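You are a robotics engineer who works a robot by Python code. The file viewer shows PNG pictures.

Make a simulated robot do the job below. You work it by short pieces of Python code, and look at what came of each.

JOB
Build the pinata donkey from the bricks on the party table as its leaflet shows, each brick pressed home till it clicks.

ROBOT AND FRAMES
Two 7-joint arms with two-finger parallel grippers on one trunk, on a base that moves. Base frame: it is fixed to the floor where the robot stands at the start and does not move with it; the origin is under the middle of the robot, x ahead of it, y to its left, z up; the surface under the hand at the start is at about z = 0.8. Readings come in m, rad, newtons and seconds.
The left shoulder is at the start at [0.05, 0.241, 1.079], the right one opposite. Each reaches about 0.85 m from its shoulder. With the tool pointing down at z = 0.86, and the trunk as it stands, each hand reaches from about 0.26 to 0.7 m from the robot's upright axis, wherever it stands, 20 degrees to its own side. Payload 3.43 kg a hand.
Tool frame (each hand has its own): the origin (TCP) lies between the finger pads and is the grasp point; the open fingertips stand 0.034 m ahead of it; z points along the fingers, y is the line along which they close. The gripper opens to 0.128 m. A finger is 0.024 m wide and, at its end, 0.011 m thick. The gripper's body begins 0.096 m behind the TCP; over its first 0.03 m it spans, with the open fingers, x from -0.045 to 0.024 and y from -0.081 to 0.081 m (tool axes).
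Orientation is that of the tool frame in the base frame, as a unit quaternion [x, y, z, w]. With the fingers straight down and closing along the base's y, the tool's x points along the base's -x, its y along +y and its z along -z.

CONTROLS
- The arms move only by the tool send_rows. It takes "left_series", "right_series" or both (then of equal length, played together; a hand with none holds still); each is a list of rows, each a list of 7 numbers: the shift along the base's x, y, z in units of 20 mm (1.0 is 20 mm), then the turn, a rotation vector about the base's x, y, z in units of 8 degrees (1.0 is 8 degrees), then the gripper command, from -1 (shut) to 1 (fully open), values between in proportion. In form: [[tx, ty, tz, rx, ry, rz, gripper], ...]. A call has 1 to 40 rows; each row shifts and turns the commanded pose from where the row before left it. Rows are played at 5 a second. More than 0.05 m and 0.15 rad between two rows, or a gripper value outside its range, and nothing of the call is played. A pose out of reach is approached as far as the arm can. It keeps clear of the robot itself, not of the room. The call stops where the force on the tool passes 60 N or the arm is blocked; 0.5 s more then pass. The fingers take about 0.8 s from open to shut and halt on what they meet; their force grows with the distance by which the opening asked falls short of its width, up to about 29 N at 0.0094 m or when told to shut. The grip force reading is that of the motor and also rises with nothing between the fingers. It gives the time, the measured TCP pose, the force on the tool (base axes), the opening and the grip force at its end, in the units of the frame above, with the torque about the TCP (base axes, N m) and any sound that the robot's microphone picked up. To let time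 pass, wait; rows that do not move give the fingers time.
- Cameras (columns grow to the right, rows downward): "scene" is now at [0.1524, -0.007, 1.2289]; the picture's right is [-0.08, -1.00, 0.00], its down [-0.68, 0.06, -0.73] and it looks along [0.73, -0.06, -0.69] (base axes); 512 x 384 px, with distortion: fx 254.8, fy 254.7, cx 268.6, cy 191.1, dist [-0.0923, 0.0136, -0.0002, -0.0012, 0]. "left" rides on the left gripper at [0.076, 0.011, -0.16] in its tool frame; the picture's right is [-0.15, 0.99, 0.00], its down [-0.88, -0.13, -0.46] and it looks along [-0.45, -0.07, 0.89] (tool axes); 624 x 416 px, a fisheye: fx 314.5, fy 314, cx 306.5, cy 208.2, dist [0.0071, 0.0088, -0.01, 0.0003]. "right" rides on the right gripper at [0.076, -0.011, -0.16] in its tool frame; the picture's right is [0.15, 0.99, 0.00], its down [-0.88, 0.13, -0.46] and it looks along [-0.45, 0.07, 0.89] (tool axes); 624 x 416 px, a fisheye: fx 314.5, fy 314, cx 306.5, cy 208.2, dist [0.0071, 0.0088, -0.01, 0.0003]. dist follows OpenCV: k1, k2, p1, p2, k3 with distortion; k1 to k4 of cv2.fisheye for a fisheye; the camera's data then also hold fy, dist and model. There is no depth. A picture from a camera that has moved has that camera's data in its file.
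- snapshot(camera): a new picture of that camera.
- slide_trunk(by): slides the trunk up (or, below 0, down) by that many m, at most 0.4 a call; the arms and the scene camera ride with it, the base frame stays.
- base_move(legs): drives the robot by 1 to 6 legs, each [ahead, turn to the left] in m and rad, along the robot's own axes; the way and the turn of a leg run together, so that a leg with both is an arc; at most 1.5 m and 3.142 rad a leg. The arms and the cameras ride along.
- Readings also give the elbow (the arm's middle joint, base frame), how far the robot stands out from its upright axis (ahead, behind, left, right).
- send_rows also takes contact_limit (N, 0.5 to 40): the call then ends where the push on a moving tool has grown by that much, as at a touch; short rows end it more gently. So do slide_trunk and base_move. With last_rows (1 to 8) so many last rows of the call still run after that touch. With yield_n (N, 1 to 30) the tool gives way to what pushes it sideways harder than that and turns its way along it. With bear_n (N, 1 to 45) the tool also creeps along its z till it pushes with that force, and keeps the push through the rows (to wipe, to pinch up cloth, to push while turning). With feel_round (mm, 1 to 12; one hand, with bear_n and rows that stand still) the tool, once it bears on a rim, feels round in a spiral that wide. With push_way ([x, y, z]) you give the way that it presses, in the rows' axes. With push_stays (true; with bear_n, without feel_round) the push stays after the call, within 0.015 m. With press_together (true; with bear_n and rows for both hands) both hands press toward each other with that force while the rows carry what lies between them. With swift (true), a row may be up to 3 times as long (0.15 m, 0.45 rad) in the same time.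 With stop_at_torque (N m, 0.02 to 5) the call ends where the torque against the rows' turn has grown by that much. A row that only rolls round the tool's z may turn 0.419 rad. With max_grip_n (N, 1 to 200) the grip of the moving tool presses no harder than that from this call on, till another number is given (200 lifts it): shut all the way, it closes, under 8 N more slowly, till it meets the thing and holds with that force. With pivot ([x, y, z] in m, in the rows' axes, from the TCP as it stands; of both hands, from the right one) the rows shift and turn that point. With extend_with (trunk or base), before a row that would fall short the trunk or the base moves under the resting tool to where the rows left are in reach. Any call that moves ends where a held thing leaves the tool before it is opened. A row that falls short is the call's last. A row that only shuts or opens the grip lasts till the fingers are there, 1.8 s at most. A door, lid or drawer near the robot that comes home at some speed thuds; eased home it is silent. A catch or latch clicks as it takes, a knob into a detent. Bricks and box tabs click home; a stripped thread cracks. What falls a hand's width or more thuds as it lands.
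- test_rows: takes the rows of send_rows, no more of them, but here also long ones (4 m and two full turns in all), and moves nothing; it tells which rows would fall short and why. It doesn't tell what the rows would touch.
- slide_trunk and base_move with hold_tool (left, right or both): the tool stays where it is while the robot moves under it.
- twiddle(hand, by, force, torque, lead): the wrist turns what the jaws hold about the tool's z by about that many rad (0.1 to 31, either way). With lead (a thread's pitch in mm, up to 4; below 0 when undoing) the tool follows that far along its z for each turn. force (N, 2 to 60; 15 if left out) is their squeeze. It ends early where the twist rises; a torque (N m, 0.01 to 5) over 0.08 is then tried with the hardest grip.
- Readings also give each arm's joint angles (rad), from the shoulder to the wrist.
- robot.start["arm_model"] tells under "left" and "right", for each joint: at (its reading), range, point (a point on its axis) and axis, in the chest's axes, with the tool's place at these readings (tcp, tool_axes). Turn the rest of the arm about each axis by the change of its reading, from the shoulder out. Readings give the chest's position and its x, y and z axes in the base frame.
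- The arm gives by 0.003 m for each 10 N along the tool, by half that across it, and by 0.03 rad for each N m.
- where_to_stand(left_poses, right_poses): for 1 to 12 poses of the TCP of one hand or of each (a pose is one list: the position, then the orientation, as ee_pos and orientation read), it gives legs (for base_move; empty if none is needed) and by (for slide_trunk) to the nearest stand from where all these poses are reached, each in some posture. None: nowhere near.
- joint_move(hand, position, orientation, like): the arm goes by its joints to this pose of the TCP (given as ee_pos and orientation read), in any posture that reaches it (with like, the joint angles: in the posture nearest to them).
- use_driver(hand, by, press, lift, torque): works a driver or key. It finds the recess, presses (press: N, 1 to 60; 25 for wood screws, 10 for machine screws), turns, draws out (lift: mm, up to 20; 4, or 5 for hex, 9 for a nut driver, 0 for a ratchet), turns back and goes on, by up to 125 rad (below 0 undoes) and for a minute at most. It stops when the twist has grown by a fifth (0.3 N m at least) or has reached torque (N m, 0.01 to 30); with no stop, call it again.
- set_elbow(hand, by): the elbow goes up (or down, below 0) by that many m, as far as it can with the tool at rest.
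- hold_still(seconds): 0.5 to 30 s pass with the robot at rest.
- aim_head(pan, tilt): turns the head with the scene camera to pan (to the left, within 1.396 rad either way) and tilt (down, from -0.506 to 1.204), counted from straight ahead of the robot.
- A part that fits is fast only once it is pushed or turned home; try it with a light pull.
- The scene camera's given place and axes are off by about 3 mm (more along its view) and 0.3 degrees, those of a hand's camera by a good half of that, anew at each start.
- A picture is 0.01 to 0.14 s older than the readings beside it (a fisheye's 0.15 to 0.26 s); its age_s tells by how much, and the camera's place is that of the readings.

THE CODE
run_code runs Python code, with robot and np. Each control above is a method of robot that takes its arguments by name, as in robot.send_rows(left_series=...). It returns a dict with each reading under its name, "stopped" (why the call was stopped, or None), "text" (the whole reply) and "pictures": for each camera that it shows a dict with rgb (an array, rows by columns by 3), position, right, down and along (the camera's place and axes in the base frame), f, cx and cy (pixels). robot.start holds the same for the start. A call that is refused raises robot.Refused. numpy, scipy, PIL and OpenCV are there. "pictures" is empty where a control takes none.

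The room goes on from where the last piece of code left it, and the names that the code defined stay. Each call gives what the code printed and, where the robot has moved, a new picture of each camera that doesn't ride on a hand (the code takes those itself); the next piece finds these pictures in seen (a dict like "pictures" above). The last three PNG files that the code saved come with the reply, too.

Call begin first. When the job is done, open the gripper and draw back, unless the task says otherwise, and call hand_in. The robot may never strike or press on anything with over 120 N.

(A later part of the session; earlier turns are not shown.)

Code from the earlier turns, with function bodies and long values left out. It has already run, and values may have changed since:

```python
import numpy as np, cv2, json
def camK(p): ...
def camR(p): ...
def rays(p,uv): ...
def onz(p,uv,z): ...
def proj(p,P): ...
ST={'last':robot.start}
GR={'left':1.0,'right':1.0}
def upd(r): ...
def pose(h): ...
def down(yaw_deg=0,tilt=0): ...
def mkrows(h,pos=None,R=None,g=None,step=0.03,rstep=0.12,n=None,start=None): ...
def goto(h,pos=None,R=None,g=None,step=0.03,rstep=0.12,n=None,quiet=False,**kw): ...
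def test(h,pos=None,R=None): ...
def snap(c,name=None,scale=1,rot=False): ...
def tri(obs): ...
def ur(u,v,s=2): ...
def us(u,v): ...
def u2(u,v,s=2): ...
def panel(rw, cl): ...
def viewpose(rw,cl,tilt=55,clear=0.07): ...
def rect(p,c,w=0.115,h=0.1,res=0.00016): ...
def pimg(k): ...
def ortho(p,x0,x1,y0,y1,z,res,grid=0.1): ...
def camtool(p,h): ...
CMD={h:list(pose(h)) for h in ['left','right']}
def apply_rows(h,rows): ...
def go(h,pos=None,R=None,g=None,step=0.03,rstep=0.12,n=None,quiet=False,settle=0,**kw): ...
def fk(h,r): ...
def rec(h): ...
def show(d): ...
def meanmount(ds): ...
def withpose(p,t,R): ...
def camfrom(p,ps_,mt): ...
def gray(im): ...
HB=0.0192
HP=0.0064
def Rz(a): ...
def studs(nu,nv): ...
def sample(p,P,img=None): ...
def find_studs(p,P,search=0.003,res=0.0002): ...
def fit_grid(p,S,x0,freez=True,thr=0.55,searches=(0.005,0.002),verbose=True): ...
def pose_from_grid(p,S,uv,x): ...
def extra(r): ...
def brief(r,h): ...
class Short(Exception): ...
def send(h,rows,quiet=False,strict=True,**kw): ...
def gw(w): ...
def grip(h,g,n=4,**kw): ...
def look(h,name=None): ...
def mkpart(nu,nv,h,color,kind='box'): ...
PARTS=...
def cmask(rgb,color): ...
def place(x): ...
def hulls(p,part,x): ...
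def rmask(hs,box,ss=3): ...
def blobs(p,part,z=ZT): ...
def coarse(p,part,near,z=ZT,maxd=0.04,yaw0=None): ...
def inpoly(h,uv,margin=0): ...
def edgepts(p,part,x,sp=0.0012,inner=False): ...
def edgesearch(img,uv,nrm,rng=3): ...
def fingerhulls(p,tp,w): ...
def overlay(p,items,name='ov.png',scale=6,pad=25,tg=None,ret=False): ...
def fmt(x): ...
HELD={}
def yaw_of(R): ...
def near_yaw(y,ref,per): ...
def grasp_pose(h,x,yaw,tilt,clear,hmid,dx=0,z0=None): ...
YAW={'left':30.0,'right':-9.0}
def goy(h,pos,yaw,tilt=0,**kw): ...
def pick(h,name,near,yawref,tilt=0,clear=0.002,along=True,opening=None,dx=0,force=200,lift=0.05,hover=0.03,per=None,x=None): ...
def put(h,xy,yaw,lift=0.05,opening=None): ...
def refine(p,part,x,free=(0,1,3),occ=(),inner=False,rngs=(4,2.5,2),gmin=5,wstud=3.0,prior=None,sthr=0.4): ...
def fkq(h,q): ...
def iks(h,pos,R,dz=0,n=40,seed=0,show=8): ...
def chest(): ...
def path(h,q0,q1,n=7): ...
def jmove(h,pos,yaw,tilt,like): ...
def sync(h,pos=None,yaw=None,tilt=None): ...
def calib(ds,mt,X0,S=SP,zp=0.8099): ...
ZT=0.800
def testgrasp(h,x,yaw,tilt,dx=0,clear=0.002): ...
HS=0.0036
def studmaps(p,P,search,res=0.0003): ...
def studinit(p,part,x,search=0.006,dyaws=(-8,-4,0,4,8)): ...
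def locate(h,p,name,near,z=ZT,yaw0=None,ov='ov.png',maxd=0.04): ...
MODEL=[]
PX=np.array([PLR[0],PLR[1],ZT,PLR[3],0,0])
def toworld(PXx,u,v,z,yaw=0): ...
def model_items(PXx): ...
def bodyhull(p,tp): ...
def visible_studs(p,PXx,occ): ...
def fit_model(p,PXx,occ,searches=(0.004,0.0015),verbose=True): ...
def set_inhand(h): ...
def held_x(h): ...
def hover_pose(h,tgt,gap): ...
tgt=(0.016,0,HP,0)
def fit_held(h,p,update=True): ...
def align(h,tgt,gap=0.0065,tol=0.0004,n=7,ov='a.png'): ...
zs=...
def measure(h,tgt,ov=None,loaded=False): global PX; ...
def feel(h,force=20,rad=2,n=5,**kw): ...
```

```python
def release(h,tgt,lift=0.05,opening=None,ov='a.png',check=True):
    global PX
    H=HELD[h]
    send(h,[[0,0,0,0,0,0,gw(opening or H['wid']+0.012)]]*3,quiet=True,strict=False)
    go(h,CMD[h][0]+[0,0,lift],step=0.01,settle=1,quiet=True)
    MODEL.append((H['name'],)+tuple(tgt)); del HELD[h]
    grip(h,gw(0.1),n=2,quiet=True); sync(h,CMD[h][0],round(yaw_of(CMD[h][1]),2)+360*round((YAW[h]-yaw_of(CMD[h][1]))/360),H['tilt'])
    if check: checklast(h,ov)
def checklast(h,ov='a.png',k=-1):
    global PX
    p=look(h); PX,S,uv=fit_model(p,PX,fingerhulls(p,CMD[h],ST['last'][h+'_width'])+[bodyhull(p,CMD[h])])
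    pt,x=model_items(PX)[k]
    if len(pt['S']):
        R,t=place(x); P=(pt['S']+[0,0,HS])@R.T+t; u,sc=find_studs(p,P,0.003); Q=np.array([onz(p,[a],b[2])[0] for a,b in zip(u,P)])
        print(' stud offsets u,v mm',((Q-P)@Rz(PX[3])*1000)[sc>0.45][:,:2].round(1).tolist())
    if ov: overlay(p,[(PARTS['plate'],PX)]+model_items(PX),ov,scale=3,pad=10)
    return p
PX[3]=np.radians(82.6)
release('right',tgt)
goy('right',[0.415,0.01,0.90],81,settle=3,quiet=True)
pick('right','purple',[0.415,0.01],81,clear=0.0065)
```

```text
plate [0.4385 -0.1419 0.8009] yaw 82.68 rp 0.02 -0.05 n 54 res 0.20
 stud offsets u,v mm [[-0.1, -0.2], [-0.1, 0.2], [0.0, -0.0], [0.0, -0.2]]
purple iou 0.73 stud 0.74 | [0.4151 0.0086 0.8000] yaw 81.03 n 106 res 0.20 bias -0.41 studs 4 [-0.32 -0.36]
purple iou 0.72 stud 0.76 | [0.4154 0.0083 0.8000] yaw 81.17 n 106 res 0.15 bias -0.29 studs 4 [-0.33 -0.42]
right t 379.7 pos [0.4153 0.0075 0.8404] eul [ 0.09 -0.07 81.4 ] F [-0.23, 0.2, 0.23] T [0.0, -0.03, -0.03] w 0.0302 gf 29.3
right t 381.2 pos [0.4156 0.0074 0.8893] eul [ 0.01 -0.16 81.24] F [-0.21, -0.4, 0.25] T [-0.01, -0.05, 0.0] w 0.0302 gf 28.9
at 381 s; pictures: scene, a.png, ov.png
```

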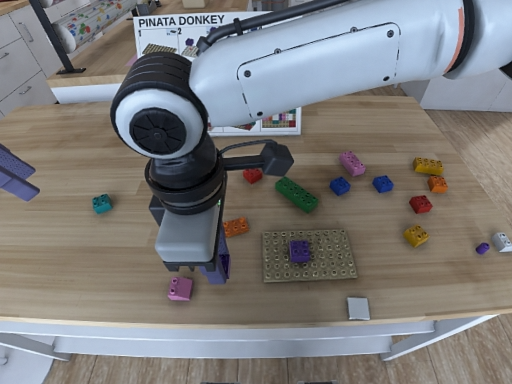

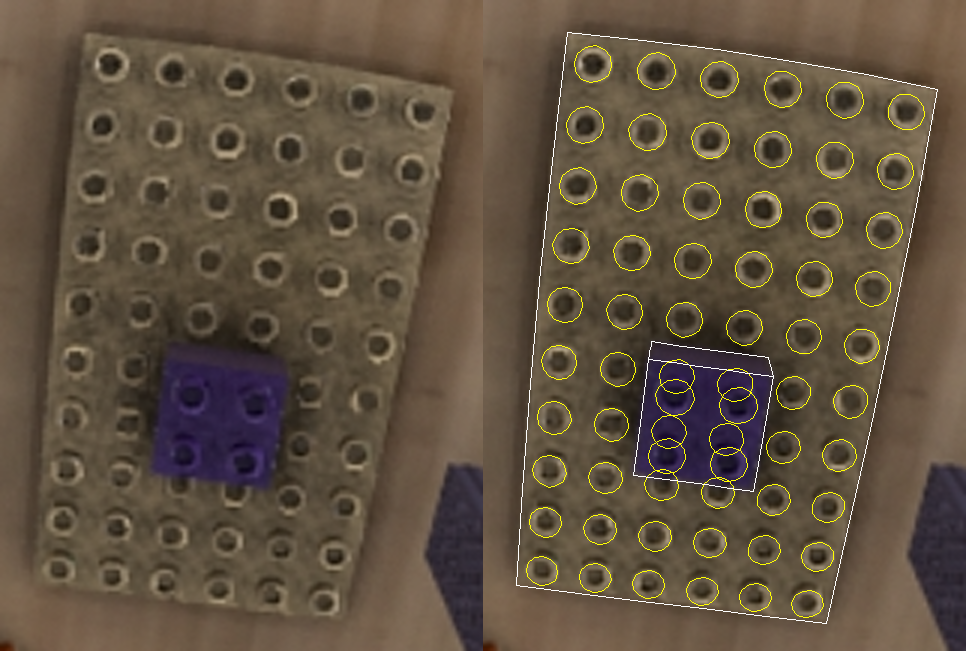

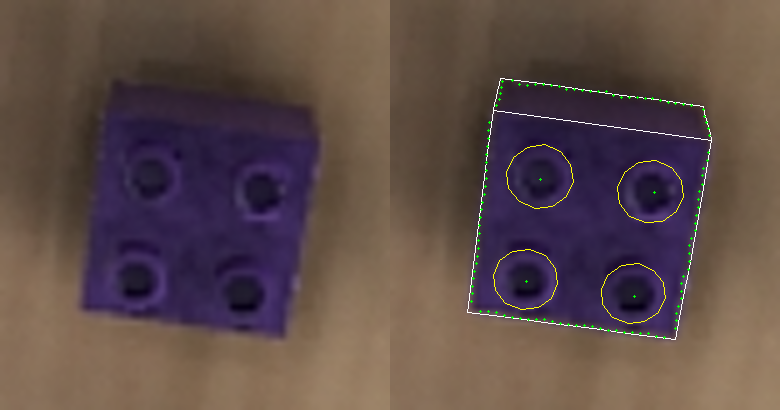

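```python
def model_top(): return ZT+max([HP]+[z+PARTS[n]['h'] for n,u,v,z,yw in MODEL])+HS
def approach(h,tgt,wyaw=81,gap=0.005,tol=0.00035,doalign=True):
    H=HELD[h]; H['wyaw']=wyaw
    if 'c' not in H: set_inhand(h)
    pos,yaw=hover_pose(h,tgt,0.022); zs=max(pos[2],model_top()+0.02+H['c'][2],CMD[h][0][2])
    if CMD[h][0][2]<zs-0.001: go(h,np.r_[CMD[h][0][:2],zs],quiet=True)
    goy(h,np.r_[pos[:2],zs],yaw,H['tilt'],quiet=True,settle=1)
    go(h,pos,step=0.015,settle=3,quiet=True)
    e,ey,_=measure(h,tgt,'a.png')
    if np.linalg.norm(e[:2])>0.004: raise RuntimeError('plate moved?')
    pos,yaw=hover_pose(h,tgt,gap+0.0015); goy(h,pos,yaw,H['tilt'],step=0.008,settle=3,quiet=True)
    if doalign: return align(h,tgt,gap=gap,tol=tol)
def raw(h,d,n=3,pr=True,**kw):
    r=upd(robot.send_rows(**{h+'_series':[[float(a)/0.02 for a in d]+[0,0,0,GR[h]]]+[[0,0,0,0,0,0,GR[h]]]*n},**kw))
    CMD[h]=[CMD[h][0]+d,CMD[h][1]]
    if r['stopped'] or 'measured one' in r['text']: CMD[h]=list(pose(h))
    if pr: print('  z %.4f cmd %.4f'%(r[h+'_ee_pos'][2],CMD[h][0][2]),'F',r.get(h+'_mean force',r[h+'_force']),'T',r[h+'_wrist_torque'],extra(r))
    return r
tgt=(-0.048,0,HP,0)
e=approach('right',tgt,gap=0.0048)
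raw('right',np.array([0,0,e[2]+0.0036-0.001]))
measure('right',tgt,'a.png',loaded=True);
```

```text
held: edges [-0.5   0.32 40.5 ] -0.1 n 57 studs [-0.9   0.41 40.5 ] -0.2 3 0.51 plate [0.4403 -0.1419 0.8009] yaw 82.45 rp 0.01 -0.00 n 11 res 0.29
 error u,v,z mm [ -0.46  -1.91 -22.02] yaw -0.23
 held: edges [-0.52  0.04 40.5 ] -0.1 n 57 studs [-0.82  0.48 40.5 ] -0.2 3 0.47 plate [0.4401 -0.1419 0.8004] yaw 82.69 rp 0.00 0.03 n 8 res 0.23
 error u,v,z mm [-0.01 -0.03 -6.79] yaw 0.24
 held: edges [-0.48  0.23 40.5 ] 0.3 n 58 studs [-0.71  0.47 40.5 ] 0.2 3 0.51 plate [0.4401 -0.1424 0.8006] yaw 82.73 rp -0.01 0.01 n 8 res 0.17
 error u,v,z mm [-0.45 -0.05 -4.61] yaw 0.28
 held: edges [-0.52  0.07 40.5 ] -0.1 n 57 studs [-0.81  0.49 40.5 ] -0.4 3 0.53 plate [0.4403 -0.1415 0.8004] yaw 82.77 rp -0.01 0.04 n 8 res 0.23
 error u,v,z mm [ 0.67 -0.14 -4.71] yaw 0.32
 held: edges [-0.47  0.08 40.5 ] 0.2 n 57 studs [-0.59  0.46 40.5 ] -0.0 3 0.48 plate [0.4400 -0.1421 0.8000] yaw 82.79 rp 0.00 0.00 n 8 res 0.26
 error u,v,z mm [-0.29  0.11 -5.18] yaw 0.34
  z 0.8503 cmd 0.8495 F [-0.37, -0.02, 3.18] T [0.01, 0.01, 0.03] []
 held: edges [-0.54  0.23 40.5 ] 0.2 n 57 studs [-0.79  0.6  40.5 ] 0.3 3 0.53 plate [0.4396 -0.1427 0.8004] yaw 82.86 rp -0.01 0.02 n 7 res 0.18
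 error u,v,z mm [-0.07  0.12 -2.95] yaw 0.41
at 389 s; pictures: scene, a.png
```

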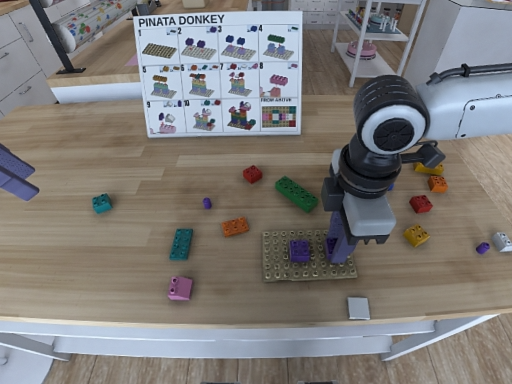

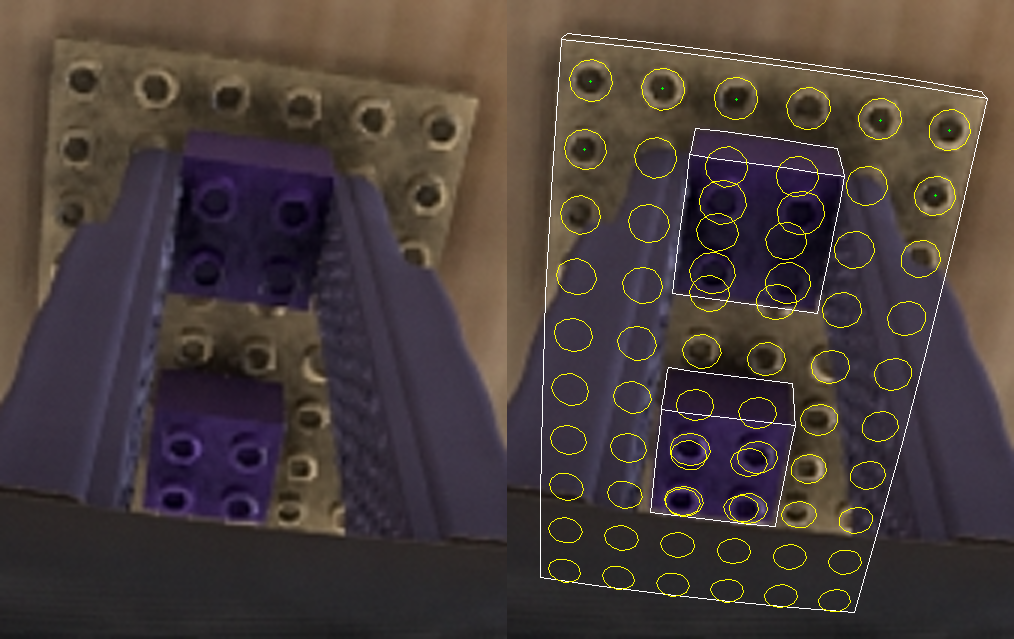

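```python
def bodyhull(p,tp):
    t,R=tp; P=np.array([[0.024,y,-0.096] for y in np.linspace(-0.1,0.1,15)]); uv=proj(p,R.apply(P)+t)
    return np.r_[uv,[[uv[-1,0],500],[uv[0,0],500]]].astype(np.float32)
def press(h,fmax=25,step=0.001,nmax=20):
    for k in range(nmax):
        r=raw(h,np.array([0,0,-step]),n=2)
        if 'click' in r['text']: return True
        if r['stopped'] or r.get(h+'_mean force',r[h+'_force'])[2]>fmax: return False
    return False
print(press('right',25))
measure('right',tgt,'a.png',loaded=True);
```

```text
z 0.8503 cmd 0.8485 F [-0.81, -0.59, 4.84] T [-0.01, 0.03, 0.02] []
  z 0.8501 cmd 0.8475 F [-1.1, -1.21, 7.23] T [-0.05, 0.05, 0.0] []
  z 0.8498 cmd 0.8465 F [-1.17, -1.08, 8.82] T [-0.04, 0.03, 0.02] []
  z 0.8498 cmd 0.8455 F [-1.25, -0.98, 9.38] T [-0.03, 0.03, 0.05] []
  z 0.8478 cmd 0.8445 F [-0.68, -1.35, 8.32] T [-0.06, 0.02, 0.05] []
  z 0.8469 cmd 0.8435 F [-0.43, 0.47, 9.65] T [-0.01, 0.05, 0.03] ['heard: click']
True
 held: edges [-0.52  0.27 40.5 ] 0.1 n 57 studs [-0.78  0.59 40.5 ] 0.4 3 0.51 plate [0.4390 -0.1411 0.8002] yaw 82.59 rp -0.01 -0.01 n 9 res 0.31
 error u,v,z mm [-0.04  0.04  0.15] yaw 0.13
at 393 s; pictures: scene, a.png
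```

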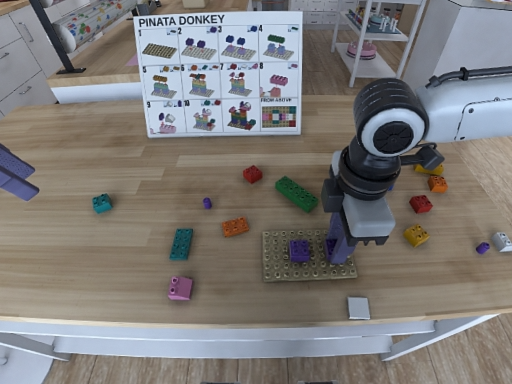

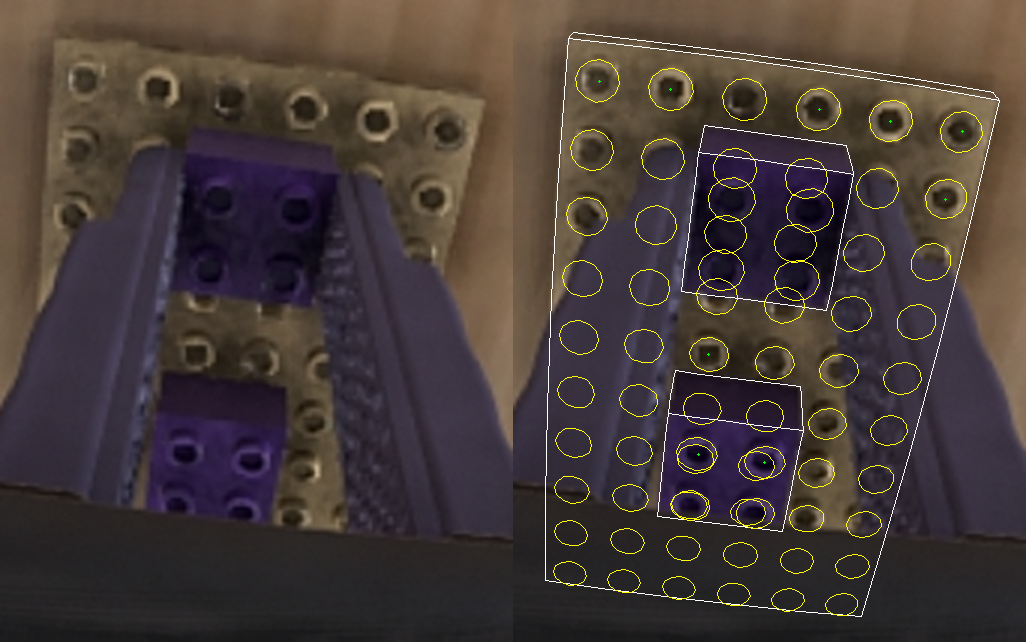

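```python
def unload(h):
    r=ST['last']; f=r.get(h+'_mean force',r[h+'_force'])[2]
    if f>2: raw(h,np.array([0,0,(f-1.0)/2700]),n=2)
def touch(h,tgt,tol=0.00045,tries=8,e=None):
    for k in range(tries):
        if e is None: e,ey,_=measure(h,tgt,None)
        r=raw(h,np.array([0,0,e[2]+0.0036-0.0011]),n=3)
        if 'click' in r['text']: return 'click'
        e2,ey,_=measure(h,tgt,'a.png',loaded=True)
        if np.linalg.norm(e2[:2])<tol and abs(ey)<np.radians(1.0): return True
        raw(h,np.array([0,0,0.0022]),n=1,pr=False)
        dy=np.degrees(ey) if abs(ey)>np.radians(0.4) else 0
        goy(h,CMD[h][0]+[e2[0]*0.8,e2[1]*0.8,0],YAW[h]+dy,HELD[h]['tilt'],settle=3,quiet=True)
        e=np.array([0,0,e[2]+0.0]) if False else None
    return False
def seat(h,tgt,nst,e=None,tol=0.00045):
    t=touch(h,tgt,e=e,tol=tol)
    if not t: print('NOT ALIGNED'); return False
    ok=(t=='click') or press(h,fmax=2.5*nst*1.5+4)
    if ok:
        raw(h,np.array([0,0,-0.0012]),n=2)
    e,ey,_=measure(h,tgt,'a.png',loaded=True); unload(h)
    print('CLICK' if ok else 'NO CLICK'); return ok
raw('right',np.array([0,0,-0.0012]),n=2); unload('right')
release('right',tgt,ov='b.png')
goy('right',[0.585,-0.255,0.90],110,settle=3,quiet=True)
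pick('right','blue',[0.585,-0.255],110,clear=0.004)
tgt=(0.016,0,HP+HB,0)
e=approach('right',tgt,gap=0.0048)
```

```text
z 0.8468 cmd 0.8423 F [-0.44, -1.42, 12.1] T [0.02, 0.06, 0.01] []
  z 0.8469 cmd 0.8464 F [-0.37, -0.5, 3.08] T [0.0, -0.02, 0.04] []
 plate [0.4406 -0.1420 0.8010] yaw 82.49 rp -0.02 -0.00 n 41 res 0.30
 stud offsets u,v mm [[-0.2, 0.2], [0.0, -0.1], [-0.0, 0.1], [0.1, 0.2]]
blue iou 0.68 stud 0.74 | [0.5852 -0.2549 0.8000] yaw 19.83 n 106 res 0.14 bias -0.34 studs 4 [-0.19 -0.24]
blue iou 0.68 stud 0.74 | [0.5845 -0.2549 0.8000] yaw 20.04 n 106 res 0.12 bias -0.27 studs 4 [-0.33 -0.41]
right t 406.5 pos [ 0.584  -0.2552  0.8381] eul [  0.12   0.22 110.27] F [-0.03, 0.19, -0.07] T [-0.03, 0.02, 0.0] w 0.0308 gf 29.0
right t 408.0 pos [ 0.5836 -0.2533  0.8895] eul [  0.12   0.23 110.04] F [-0.09, -0.36, -0.21] T [-0.01, 0.05, 0.0] w 0.0308 gf 29.3
 held: edges [-0.21  0.11 38.  ] -0.0 n 56 studs [-0.47  0.48 38.  ] -0.6 3 0.50 plate [0.4405 -0.1427 0.8010] yaw 82.41 rp -0.00 0.03 n 34 res 0.19
 error u,v,z mm [ -1.05  -0.33 -22.02] yaw -0.08
 held: edges [-0.19  0.35 38.  ] -0.1 n 56 studs [-0.26  0.36 38.  ] -0.2 4 0.51 plate [0.4410 -0.1425 0.8014] yaw 82.26 rp 0.02 0.03 n 35 res 0.19
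 error u,v,z mm [ 0.35 -0.51 -5.89] yaw -0.15
 held: edges [-0.26  0.13 38.  ] -0.2 n 56 studs [-0.28  0.25 38.  ] 0.1 4 0.52 plate [0.4401 -0.1420 0.8013] yaw 82.32 rp -0.02 0.01 n 34 res 0.24
 error u,v,z mm [ 0.45  0.8  -4.96] yaw -0.09
 held: edges [-0.23  0.1  38.  ] -0.1 n 56 studs [-0.14  0.44 38.  ] 0.1 3 0.55 plate [0.4409 -0.1420 0.8016] yaw 82.28 rp 0.00 -0.01 n 32 res 0.22
 error u,v,z mm [ 0.33 -0.46 -4.62] yaw -0.13
 held: edges [-0.16  0.03 38.  ] -0.1 n 56 studs [-0.16  0.25 38.  ] 0.0 4 0.52 plate [0.4398 -0.1425 0.8014] yaw 82.33 rp -0.02 0.04 n 32 res 0.18
 error u,v,z mm [-0.49  0.83 -4.86] yaw -0.08
 held: edges [-0.16  0.07 38.  ] -0.1 n 56 studs [-0.19  0.42 38.  ] -0.2 4 0.53 plate [0.4405 -0.1431 0.8014] yaw 82.28 rp -0.00 0.03 n 33 res 0.23
 error u,v,z mm [-0.62 -0.37 -4.81] yaw -0.13
 held: edges [-0.26  0.07 38.  ] -0.1 n 56 studs [-0.32  0.54 38.  ] -0.2 2 0.50 plate [0.4407 -0.1424 0.8015] yaw 82.27 rp -0.01 -0.01 n 33 res 0.19
 error u,v,z mm [ 0.46 -0.33 -4.73] yaw -0.14
 held: edges [-0.25  0.13 38.  ] -0.2 n 56 studs [-0.41  0.5  38.  ] -0.6 3 0.50 plate [0.4410 -0.1422 0.8017] yaw 82.30 rp 0.02 -0.01 n 34 res 0.17
 error u,v,z mm [ 0.35 -0.36 -4.57] yaw -0.11
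at 418 s; pictures: scene, b.png, ov.png, a.png
```

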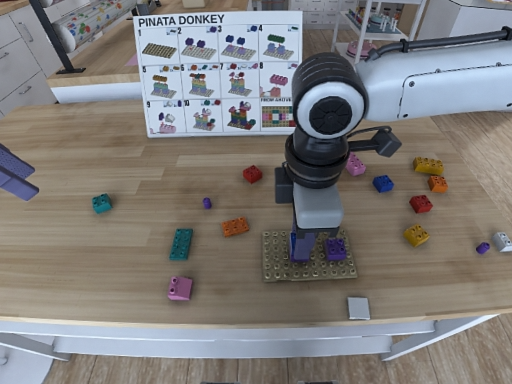

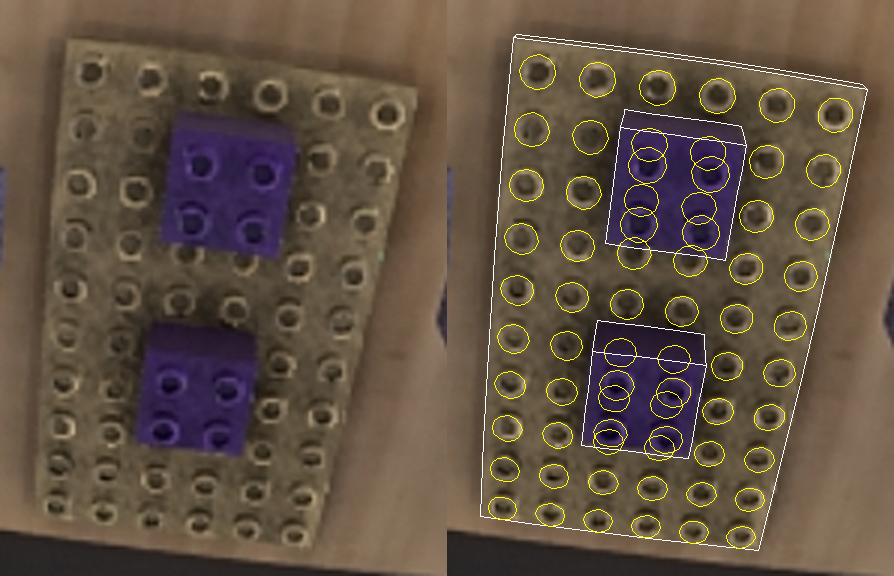

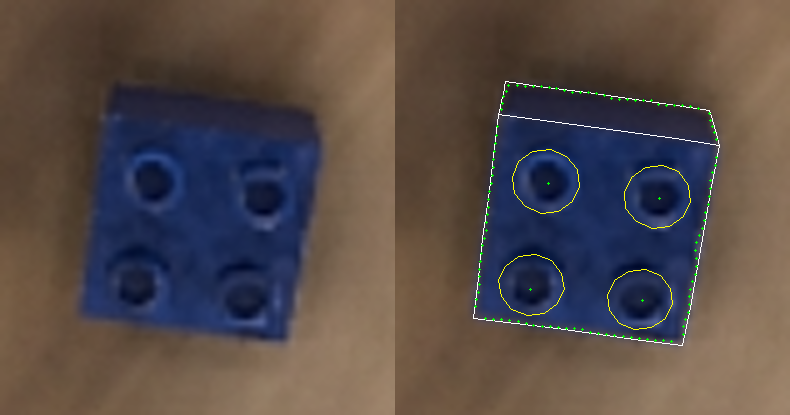

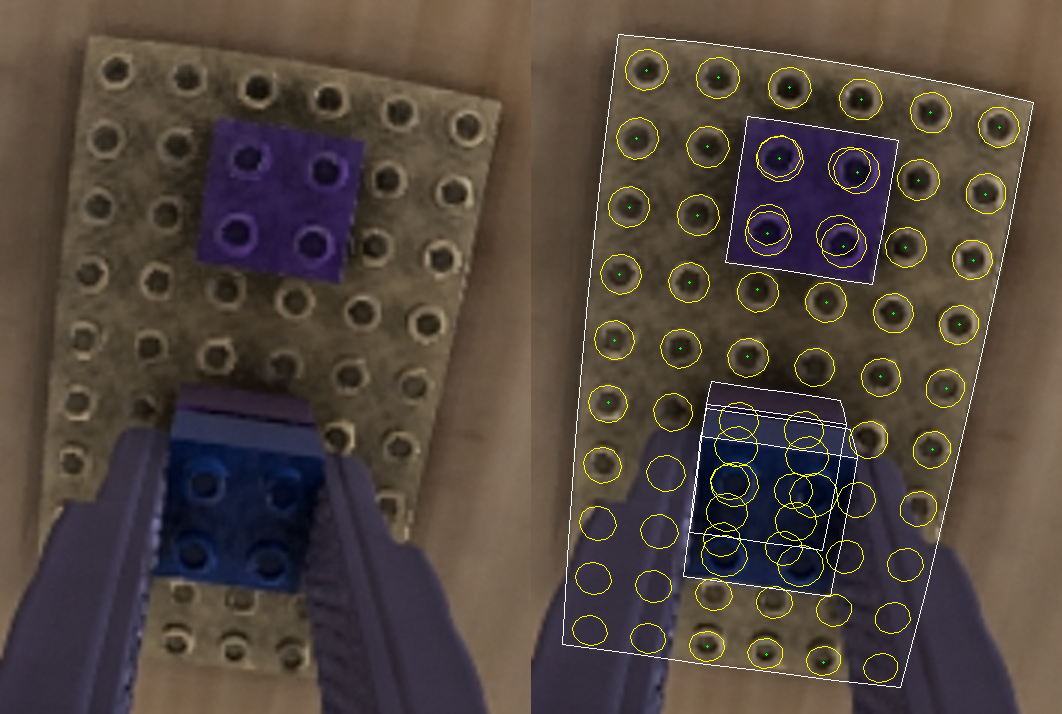

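```python
ok=seat('right',tgt,4)
```

```text
held: edges [-0.16  0.14 38.  ] -0.0 n 56 studs [-0.22  0.4  38.  ] -0.1 4 0.49 plate [0.4404 -0.1428 0.8008] yaw 82.32 rp -0.03 0.08 n 33 res 0.22
 error u,v,z mm [-0.56  0.33 -5.46] yaw -0.09
  z 0.8673 cmd 0.8669 F [-0.11, -0.35, 0.63] T [-0.02, -0.02, -0.01] []
 held: edges [-0.26  0.25 38.  ] 0.1 n 56 studs [-0.23  0.5  38.  ] -0.1 2 0.49 plate [0.4391 -0.1421 0.8006] yaw 82.54 rp -0.03 -0.00 n 31 res 0.18
 error u,v,z mm [-0.45  0.21 -3.1 ] yaw -0.08
 held: edges [-0.16  0.11 38.  ] 0.0 n 56 studs [-0.11  0.46 38.  ] 0.4 3 0.50 plate [0.4403 -0.1431 0.8010] yaw 82.28 rp 0.00 0.02 n 33 res 0.20
 error u,v,z mm [-0.48  0.12 -4.45] yaw -0.12
  z 0.8671 cmd 0.8671 F [0.34, -0.2, 0.46] T [-0.02, 0.0, 0.0] []
 held: edges [-0.22  0.25 38.  ] 0.1 n 56 studs [ 0.03  0.33 38.  ] 0.4 3 0.50 plate [0.4411 -0.1411 0.8003] yaw 82.54 rp -0.04 0.03 n 33 res 0.21
 error u,v,z mm [-0.33  0.22 -3.18] yaw -0.08
  z 0.8668 cmd 0.8661 F [0.11, -0.43, 1.83] T [0.01, 0.03, -0.02] []
  z 0.8656 cmd 0.8651 F [-0.02, -0.47, 4.33] T [-0.04, 0.01, -0.05] []
  z 0.8656 cmd 0.8641 F [-0.38, -0.68, 5.21] T [-0.04, -0.02, -0.06] []
  z 0.8653 cmd 0.8631 F [-1.19, 0.42, 6.21] T [0.05, 0.01, -0.04] []
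  z 0.8653 cmd 0.8621 F [-0.58, 0.78, 9.42] T [0.05, 0.01, -0.07] []
  z 0.8663 cmd 0.8611 F [-1.32, 0.8, 10.54] T [0.0, 0.04, -0.07] []
  z 0.8652 cmd 0.8601 F [-0.6, 1.09, 8.82] T [0.02, 0.03, -0.02] []
  z 0.8648 cmd 0.8591 F [-1.18, 0.67, 11.04] T [-0.01, 0.07, -0.05] ['heard: click']
  z 0.8648 cmd 0.8579 F [-1.01, 0.97, 13.71] T [0.0, 0.09, -0.05] []
 held: edges [-0.32  0.2  38.  ] -0.1 n 56 studs [-0.46  0.57 38.  ] -0.2 2 0.50 plate [0.4404 -0.1417 0.8019] yaw 82.61 rp -0.04 0.05 n 35 res 0.26
 error u,v,z mm [-0.05 -0.11  0.65] yaw -0.01
  z 0.8648 cmd 0.8626 F [-0.48, 0.17, 3.44] T [-0.02, -0.02, -0.05] []
CLICK
at 429 s; pictures: scene, a.png
```

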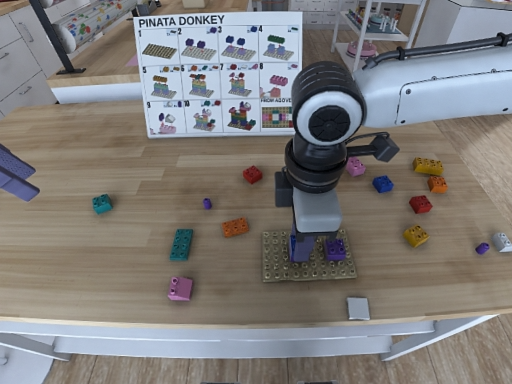

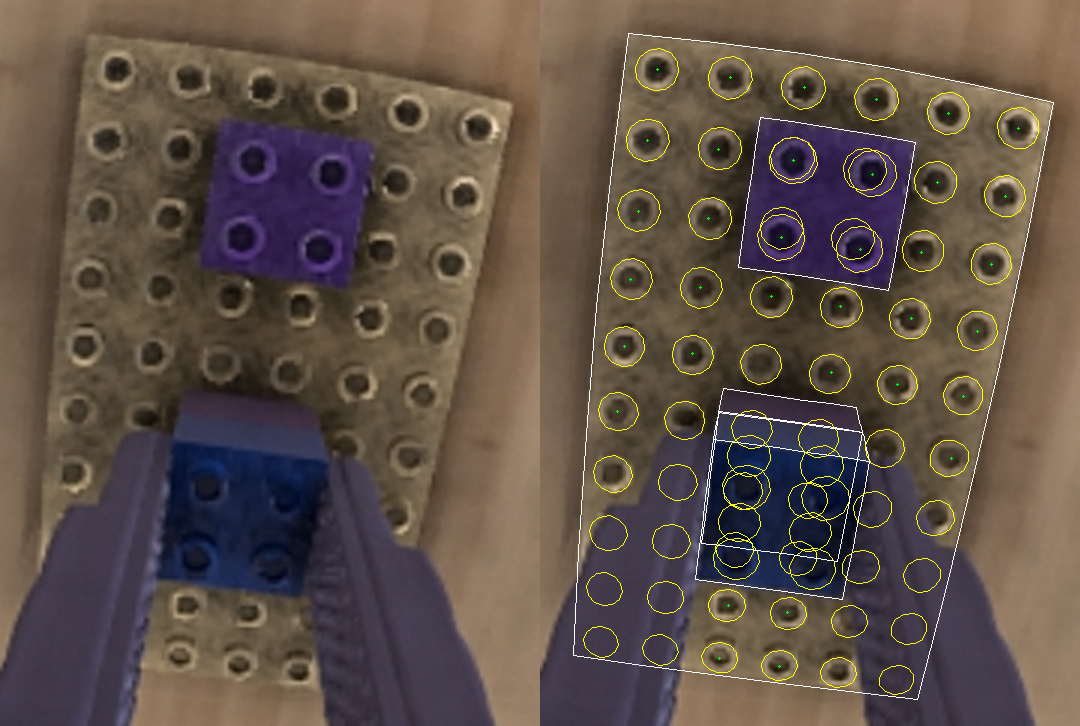

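```python
release('right',tgt,ov='b.png')
def travel(h,xy,yaw,tilt=0,z=0.90,g=None):
    zs=max(model_top()+0.034+0.025,z,CMD[h][0][2])
    if CMD[h][0][2]<zs-0.001: go(h,np.r_[CMD[h][0][:2],zs],quiet=True)
    goy(h,np.r_[xy,zs],yaw,tilt,quiet=True,g=g,settle=3 if zs<z+0.001 else 0)
    if zs>z+0.001: go(h,np.r_[xy,z],quiet=True,settle=3)
travel('right',[0.575,-0.35],95)
pick('right','blue',[0.575,-0.35],90,clear=0.004)
tgt=(-0.048,0,HP+HB,0)
e=approach('right',tgt,gap=0.0048,tol=0.00055)
```

```text
plate [0.4406 -0.1420 0.8008] yaw 82.38 rp -0.03 -0.03 n 48 res 0.24
 stud offsets u,v mm [[-0.1, 0.3], [-0.1, 0.2], [0.1, 0.2], [0.1, 0.2]]
blue iou 0.66 stud 0.74 | [0.5736 -0.3533 0.8000] yaw 5.99 n 105 res 0.16 bias -0.32 studs 4 [-0.38 -0.55]
blue iou 0.70 stud 0.73 | [0.5746 -0.3531 0.8000] yaw 5.99 n 106 res 0.12 bias -0.32 studs 4 [-0.27 -0.46]
right t 441.4 pos [ 0.5746 -0.3525  0.838 ] eul [-0.25 -0.07 96.08] F [-0.09, -0.06, 0.34] T [0.0, 0.02, 0.02] w 0.0308 gf 29.3
right t 442.9 pos [ 0.5746 -0.3524  0.8869] eul [-0.25 -0.07 96.08] F [-0.33, 0.53, 0.33] T [0.02, 0.04, 0.01] w 0.0308 gf 29.1
 held: edges [ 0.12  0.18 38.  ] 0.8 n 56 studs [-0.15  0.21 38.  ] -0.1 4 0.49 plate [0.4399 -0.1416 0.8012] yaw 82.62 rp 0.01 0.01 n 10 res 0.19
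 error u,v,z mm [  0.33   0.32 -21.59] yaw 0.24
 held: edges [ 0.05  0.32 38.  ] 0.5 n 56 studs [-0.15  0.28 38.  ] -0.1 4 0.52 plate [0.4397 -0.1409 0.7997] yaw 82.75 rp -0.01 -0.01 n 7 res 0.16
 error u,v,z mm [ 0.63  0.18 -7.77] yaw 0.12
 held: edges [ 0.06  0.29 38.  ] 0.6 n 56 studs [-0.1   0.11 38.  ] -0.6 3 0.48 plate [0.4394 -0.1417 0.8003] yaw 82.81 rp -0.02 -0.00 n 9 res 0.20
 error u,v,z mm [-0.61  0.22 -4.17] yaw 0.18
 held: edges [ 0.01  0.33 38.  ] 0.4 n 56 studs [ 0.05  0.47 38.  ] 0.4 3 0.51 plate [0.4392 -0.1420 0.8004] yaw 82.86 rp -0.01 0.00 n 9 res 0.23
 error u,v,z mm [-0.52  0.22 -4.12] yaw 0.24
 held: edges [-0.16  0.33 38.  ] 0.3 n 56 studs [-0.1   0.24 38.  ] -0.1 4 0.56 plate [0.4393 -0.1413 0.8003] yaw 82.78 rp -0.01 0.01 n 10 res 0.20
 error u,v,z mm [ 0.52  0.11 -4.23] yaw 0.15
at 451 s; pictures: scene, b.png, ov.png, a.png
```

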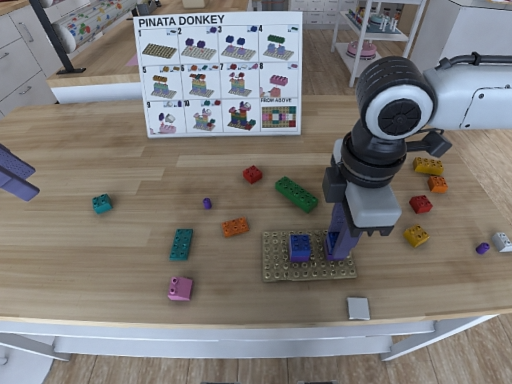

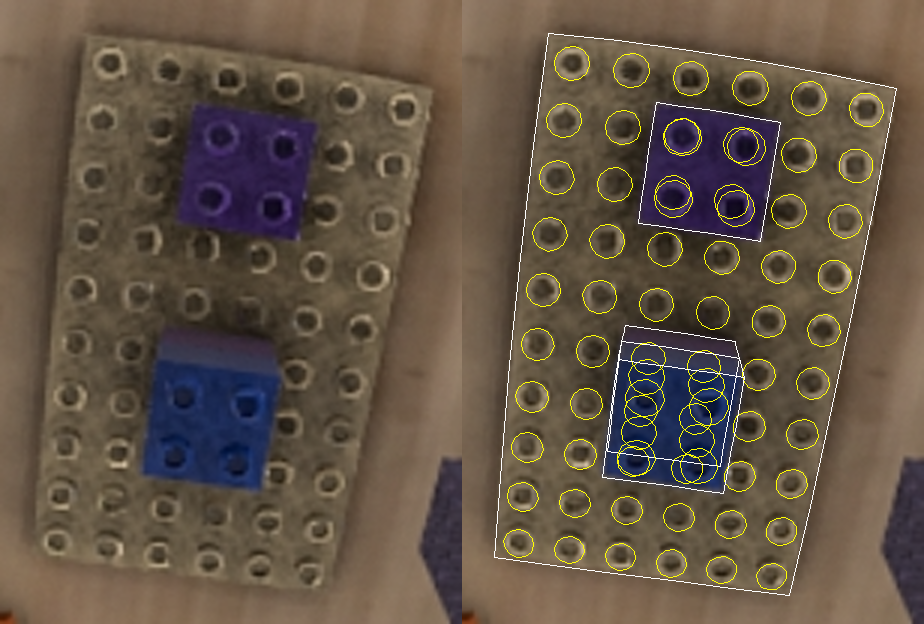

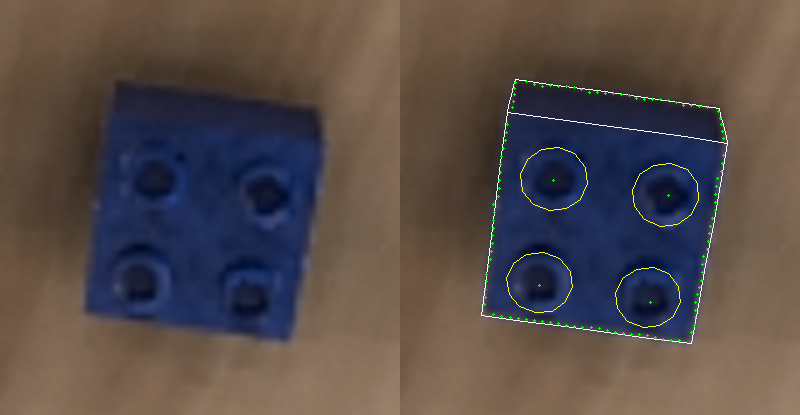

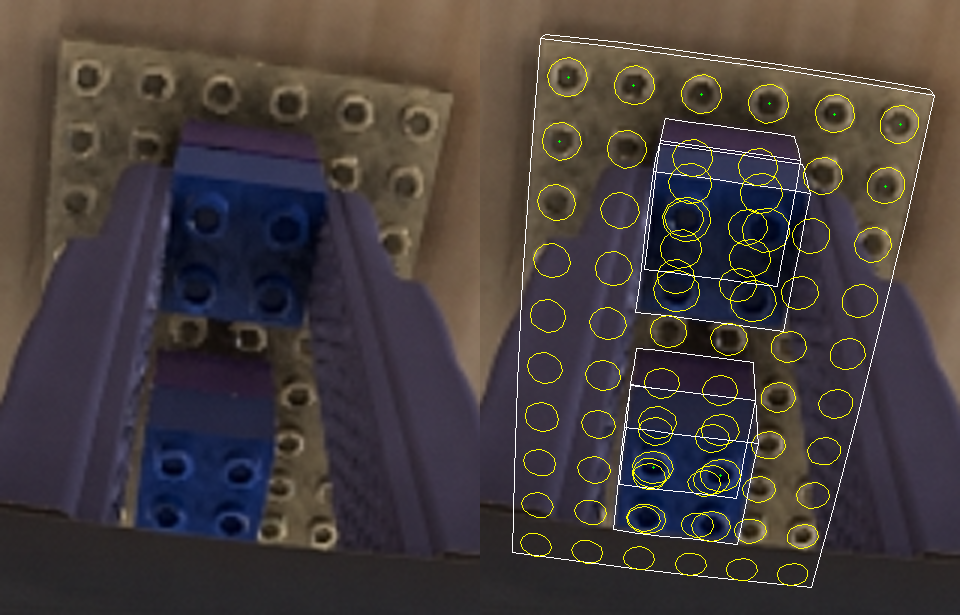

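```python
ok=seat('right',tgt,4,tol=0.0005)
if ok:
    release('right',tgt,ov='b.png')
    travel('right',[0.578,-0.15],31,z=0.90)
    pick('right','green',[0.578,-0.15],31,clear=0.003)
    tgt=(-0.016,0,HP+2*HB,0)
    e=approach('right',tgt,gap=0.0048,tol=0.00055)
```

```text
held: edges [-0.15  0.36 38.  ] 0.4 n 56 studs [-0.09  0.24 38.  ] -0.1 4 0.56 plate [0.4393 -0.1413 0.8003] yaw 82.78 rp -0.01 0.01 n 10 res 0.20
 error u,v,z mm [ 0.5   0.1  -4.23] yaw 0.16
  z 0.8669 cmd 0.8664 F [-0.04, 0.22, 2.5] T [-0.01, -0.02, -0.06] []
 held: edges [-0.13  0.39 38.  ] 0.8 n 56 studs [-0.1   0.24 38.  ] 0.2 4 0.51 plate [0.4397 -0.1423 0.8003] yaw 82.62 rp -0.00 0.01 n 8 res 0.23
 error u,v,z mm [-0.27 -0.05 -3.  ] yaw 0.32
  z 0.8665 cmd 0.8654 F [-0.45, -0.37, 4.37] T [0.0, 0.0, -0.04] []
  z 0.8665 cmd 0.8644 F [1.28, -1.07, 5.22] T [0.0, -0.07, -0.05] []
  z 0.8664 cmd 0.8634 F [-0.55, -0.87, 7.46] T [-0.01, -0.01, -0.04] []
  z 0.8656 cmd 0.8624 F [-1.02, -1.1, 9.52] T [-0.02, -0.01, -0.03] []
  z 0.8654 cmd 0.8614 F [-0.65, -0.86, 9.53] T [-0.08, 0.04, -0.08] []
  z 0.8640 cmd 0.8604 F [-1.08, -0.79, 8.58] T [-0.05, 0.0, -0.09] ['heard: click']
  z 0.8640 cmd 0.8592 F [-0.84, -1.32, 9.0] T [-0.03, 0.0, -0.04] []
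 held: edges [-0.09  0.41 38.  ] 1.1 n 56 studs [-0.07  0.6  38.  ] -0.1 2 0.48 plate [0.4400 -0.1412 0.8003] yaw 82.75 rp -0.01 0.00 n 9 res 0.29
 error u,v,z mm [-0.18 -0.   -0.09] yaw 0.46
  z 0.8640 cmd 0.8621 F [-0.41, -0.44, 5.14] T [-0.01, 0.0, -0.07] []
CLICK
 plate [0.4398 -0.1420 0.8011] yaw 83.00 rp -0.03 -0.05 n 38 res 0.27
 stud offsets u,v mm [[0.1, -0.0], [-0.0, -0.1], [0.2, -0.1], [0.3, 0.3]]
green iou 0.88 stud 0.79 | [0.5782 -0.1538 0.8000] yaw 34.28 n 206 res 0.18 bias -0.44 studs 12 [-0.39  0.05]
green iou 0.90 stud 0.75 | [0.5782 -0.1538 0.8000] yaw 34.38 n 203 res 0.20 bias -0.38 studs 12 [-0.44 -0.04]
right t 470.4 pos [ 0.5789 -0.1534  0.836 ] eul [-0.19  0.18 34.44] F [-0.29, -0.03, -0.14] T [-0.04, -0.02, 0.0] w 0.0306 gf 28.8
right t 471.9 pos [ 0.5774 -0.1541  0.8877] eul [-0.19  0.18 34.44] F [-0.13, 0.14, -0.08] T [0.04, 0.01, -0.03] w 0.0306 gf 29.0
 held: edges [ 0.51  0.16 37.  ] 0.1 n 137 studs [ 0.24  0.41 37.  ] 0.1 12 0.65 plate [0.4393 -0.1417 0.8011] yaw 82.61 rp 0.00 0.01 n 14 res 0.24
 error u,v,z mm [  0.63   0.41 -21.99] yaw -0.39
 held: edges [ 0.36  0.22 37.  ] 0.2 n 139 studs [ 0.24  0.33 37.  ] 0.1 12 0.70 plate [0.4392 -0.1419 0.8001] yaw 82.79 rp -0.00 -0.01 n 15 res 0.21
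 error u,v,z mm [-0.24 -0.05 -7.3 ] yaw 0.18
 held: edges [ 0.21  0.19 37.  ] 0.1 n 138 studs [ 0.31  0.38 37.  ] 0.1 11 0.67 plate [0.4396 -0.1421 0.8006] yaw 82.62 rp 0.00 -0.00 n 14 res 0.19
 error u,v,z mm [-0.26 -0.32 -4.23] yaw 0.00
at 477 s; pictures: scene, b.png, ov.png, a.png
```

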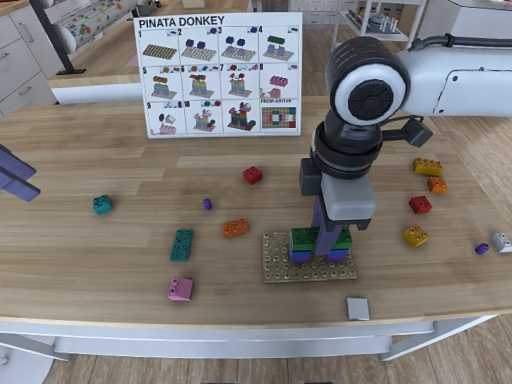

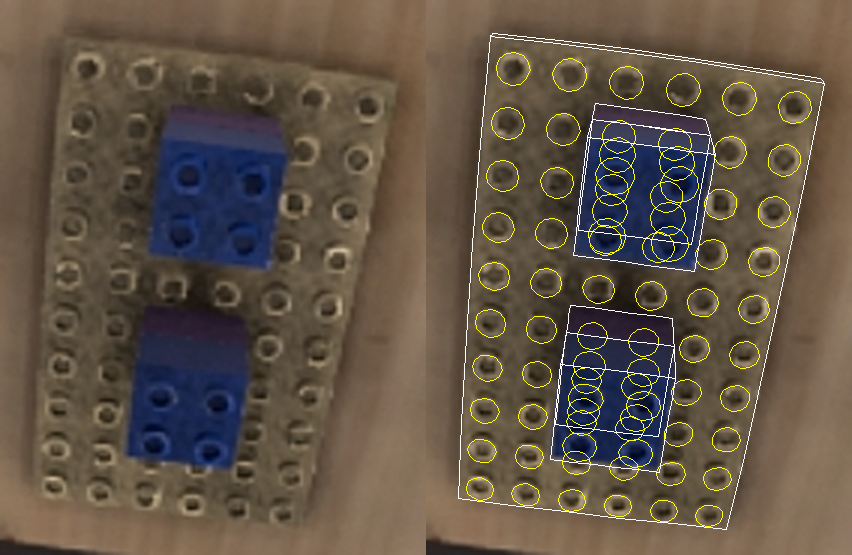

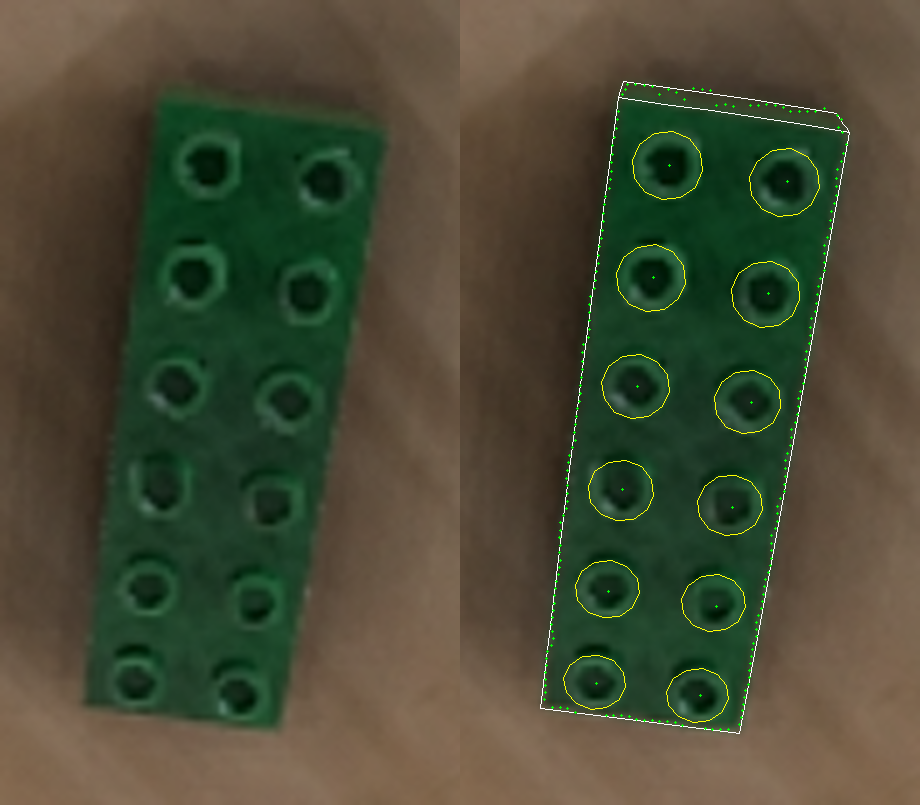

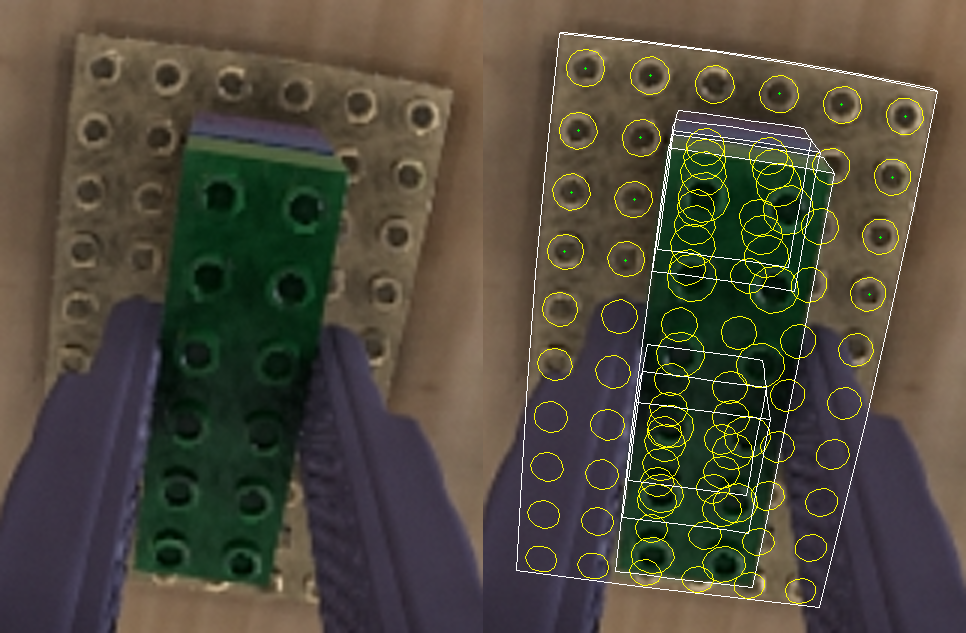

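```python
def fz(h): r=ST['last']; return r.get(h+'_mean force',r[h+'_force'])[2]
def seat(h,tgt,nst,e=None,tol=0.0005,fend=None,fmax=None):
    t=touch(h,tgt,e=e,tol=tol)
    if not t: print('NOT ALIGNED'); return False
    ok=(t=='click') or press(h,fmax=fmax or 2.5*nst*1.35+4,step=0.001 if nst<6 else 0.0015)
    if ok:
        for k in range(6):
            raw(h,np.array([0,0,-0.001]),n=2)
            if fz(h)>(fend or 2.5*nst+3): break
    e,ey,_=measure(h,tgt,'a.png',loaded=True); unload(h)
    print('CLICK' if ok else 'NO CLICK'); return ok
ok=seat('right',tgt,8)
```

```text
held: edges [ 0.22  0.19 37.  ] 0.1 n 138 studs [ 0.31  0.37 37.  ] 0.1 11 0.67 plate [0.4396 -0.1421 0.8006] yaw 82.62 rp 0.00 -0.00 n 14 res 0.20
 error u,v,z mm [-0.28 -0.32 -4.24] yaw 0.01
  z 0.8857 cmd 0.8849 F [0.16, -0.07, -0.13] T [-0.03, -0.01, 0.0] []
 held: edges [ 0.23  0.22 37.  ] 0.2 n 138 studs [ 0.17  0.32 37.  ] 0.0 12 0.71 plate [0.4410 -0.1428 0.8010] yaw 82.74 rp 0.01 0.01 n 15 res 0.31
 error u,v,z mm [-0.41 -0.07 -2.93] yaw 0.12
  z 0.8854 cmd 0.8834 F [0.08, -0.36, 2.37] T [-0.05, -0.03, 0.0] []
  z 0.8852 cmd 0.8819 F [-0.84, -0.9, 6.7] T [-0.08, 0.0, -0.01] []
  z 0.8852 cmd 0.8804 F [-0.86, -0.81, 9.51] T [-0.09, 0.02, -0.01] []
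  z 0.8850 cmd 0.8789 F [-1.49, -1.19, 13.15] T [-0.14, 0.07, -0.01] []
  z 0.8849 cmd 0.8774 F [-1.12, -1.2, 15.9] T [-0.16, 0.09, 0.01] []
  z 0.8847 cmd 0.8759 F [-1.8, -1.92, 18.23] T [-0.11, 0.09, -0.01] []
  z 0.8838 cmd 0.8744 F [-2.66, -2.3, 20.59] T [-0.09, 0.13, 0.02] []
  z 0.8820 cmd 0.8729 F [-2.72, -2.26, 18.98] T [-0.12, 0.1, 0.01] ['heard: click']
  z 0.8820 cmd 0.8719 F [-2.41, -2.46, 20.84] T [-0.12, 0.11, -0.03] []
  z 0.8820 cmd 0.8709 F [-2.64, -2.67, 23.42] T [-0.17, 0.12, -0.08] []
 held: edges [ 0.42  0.29 37.  ] 0.1 n 137 studs [ 0.12  0.5  37.  ] -0.0 12 0.70 plate [0.4413 -0.1419 0.8013] yaw 82.78 rp -0.00 0.01 n 15 res 0.20
 error u,v,z mm [-0.43 -0.11  1.11] yaw 0.16
  z 0.8820 cmd 0.8792 F [-0.83, -0.08, 4.73] T [-0.09, -0.07, 0.01] []
CLICK
at 486 s; pictures: scene, a.png
```

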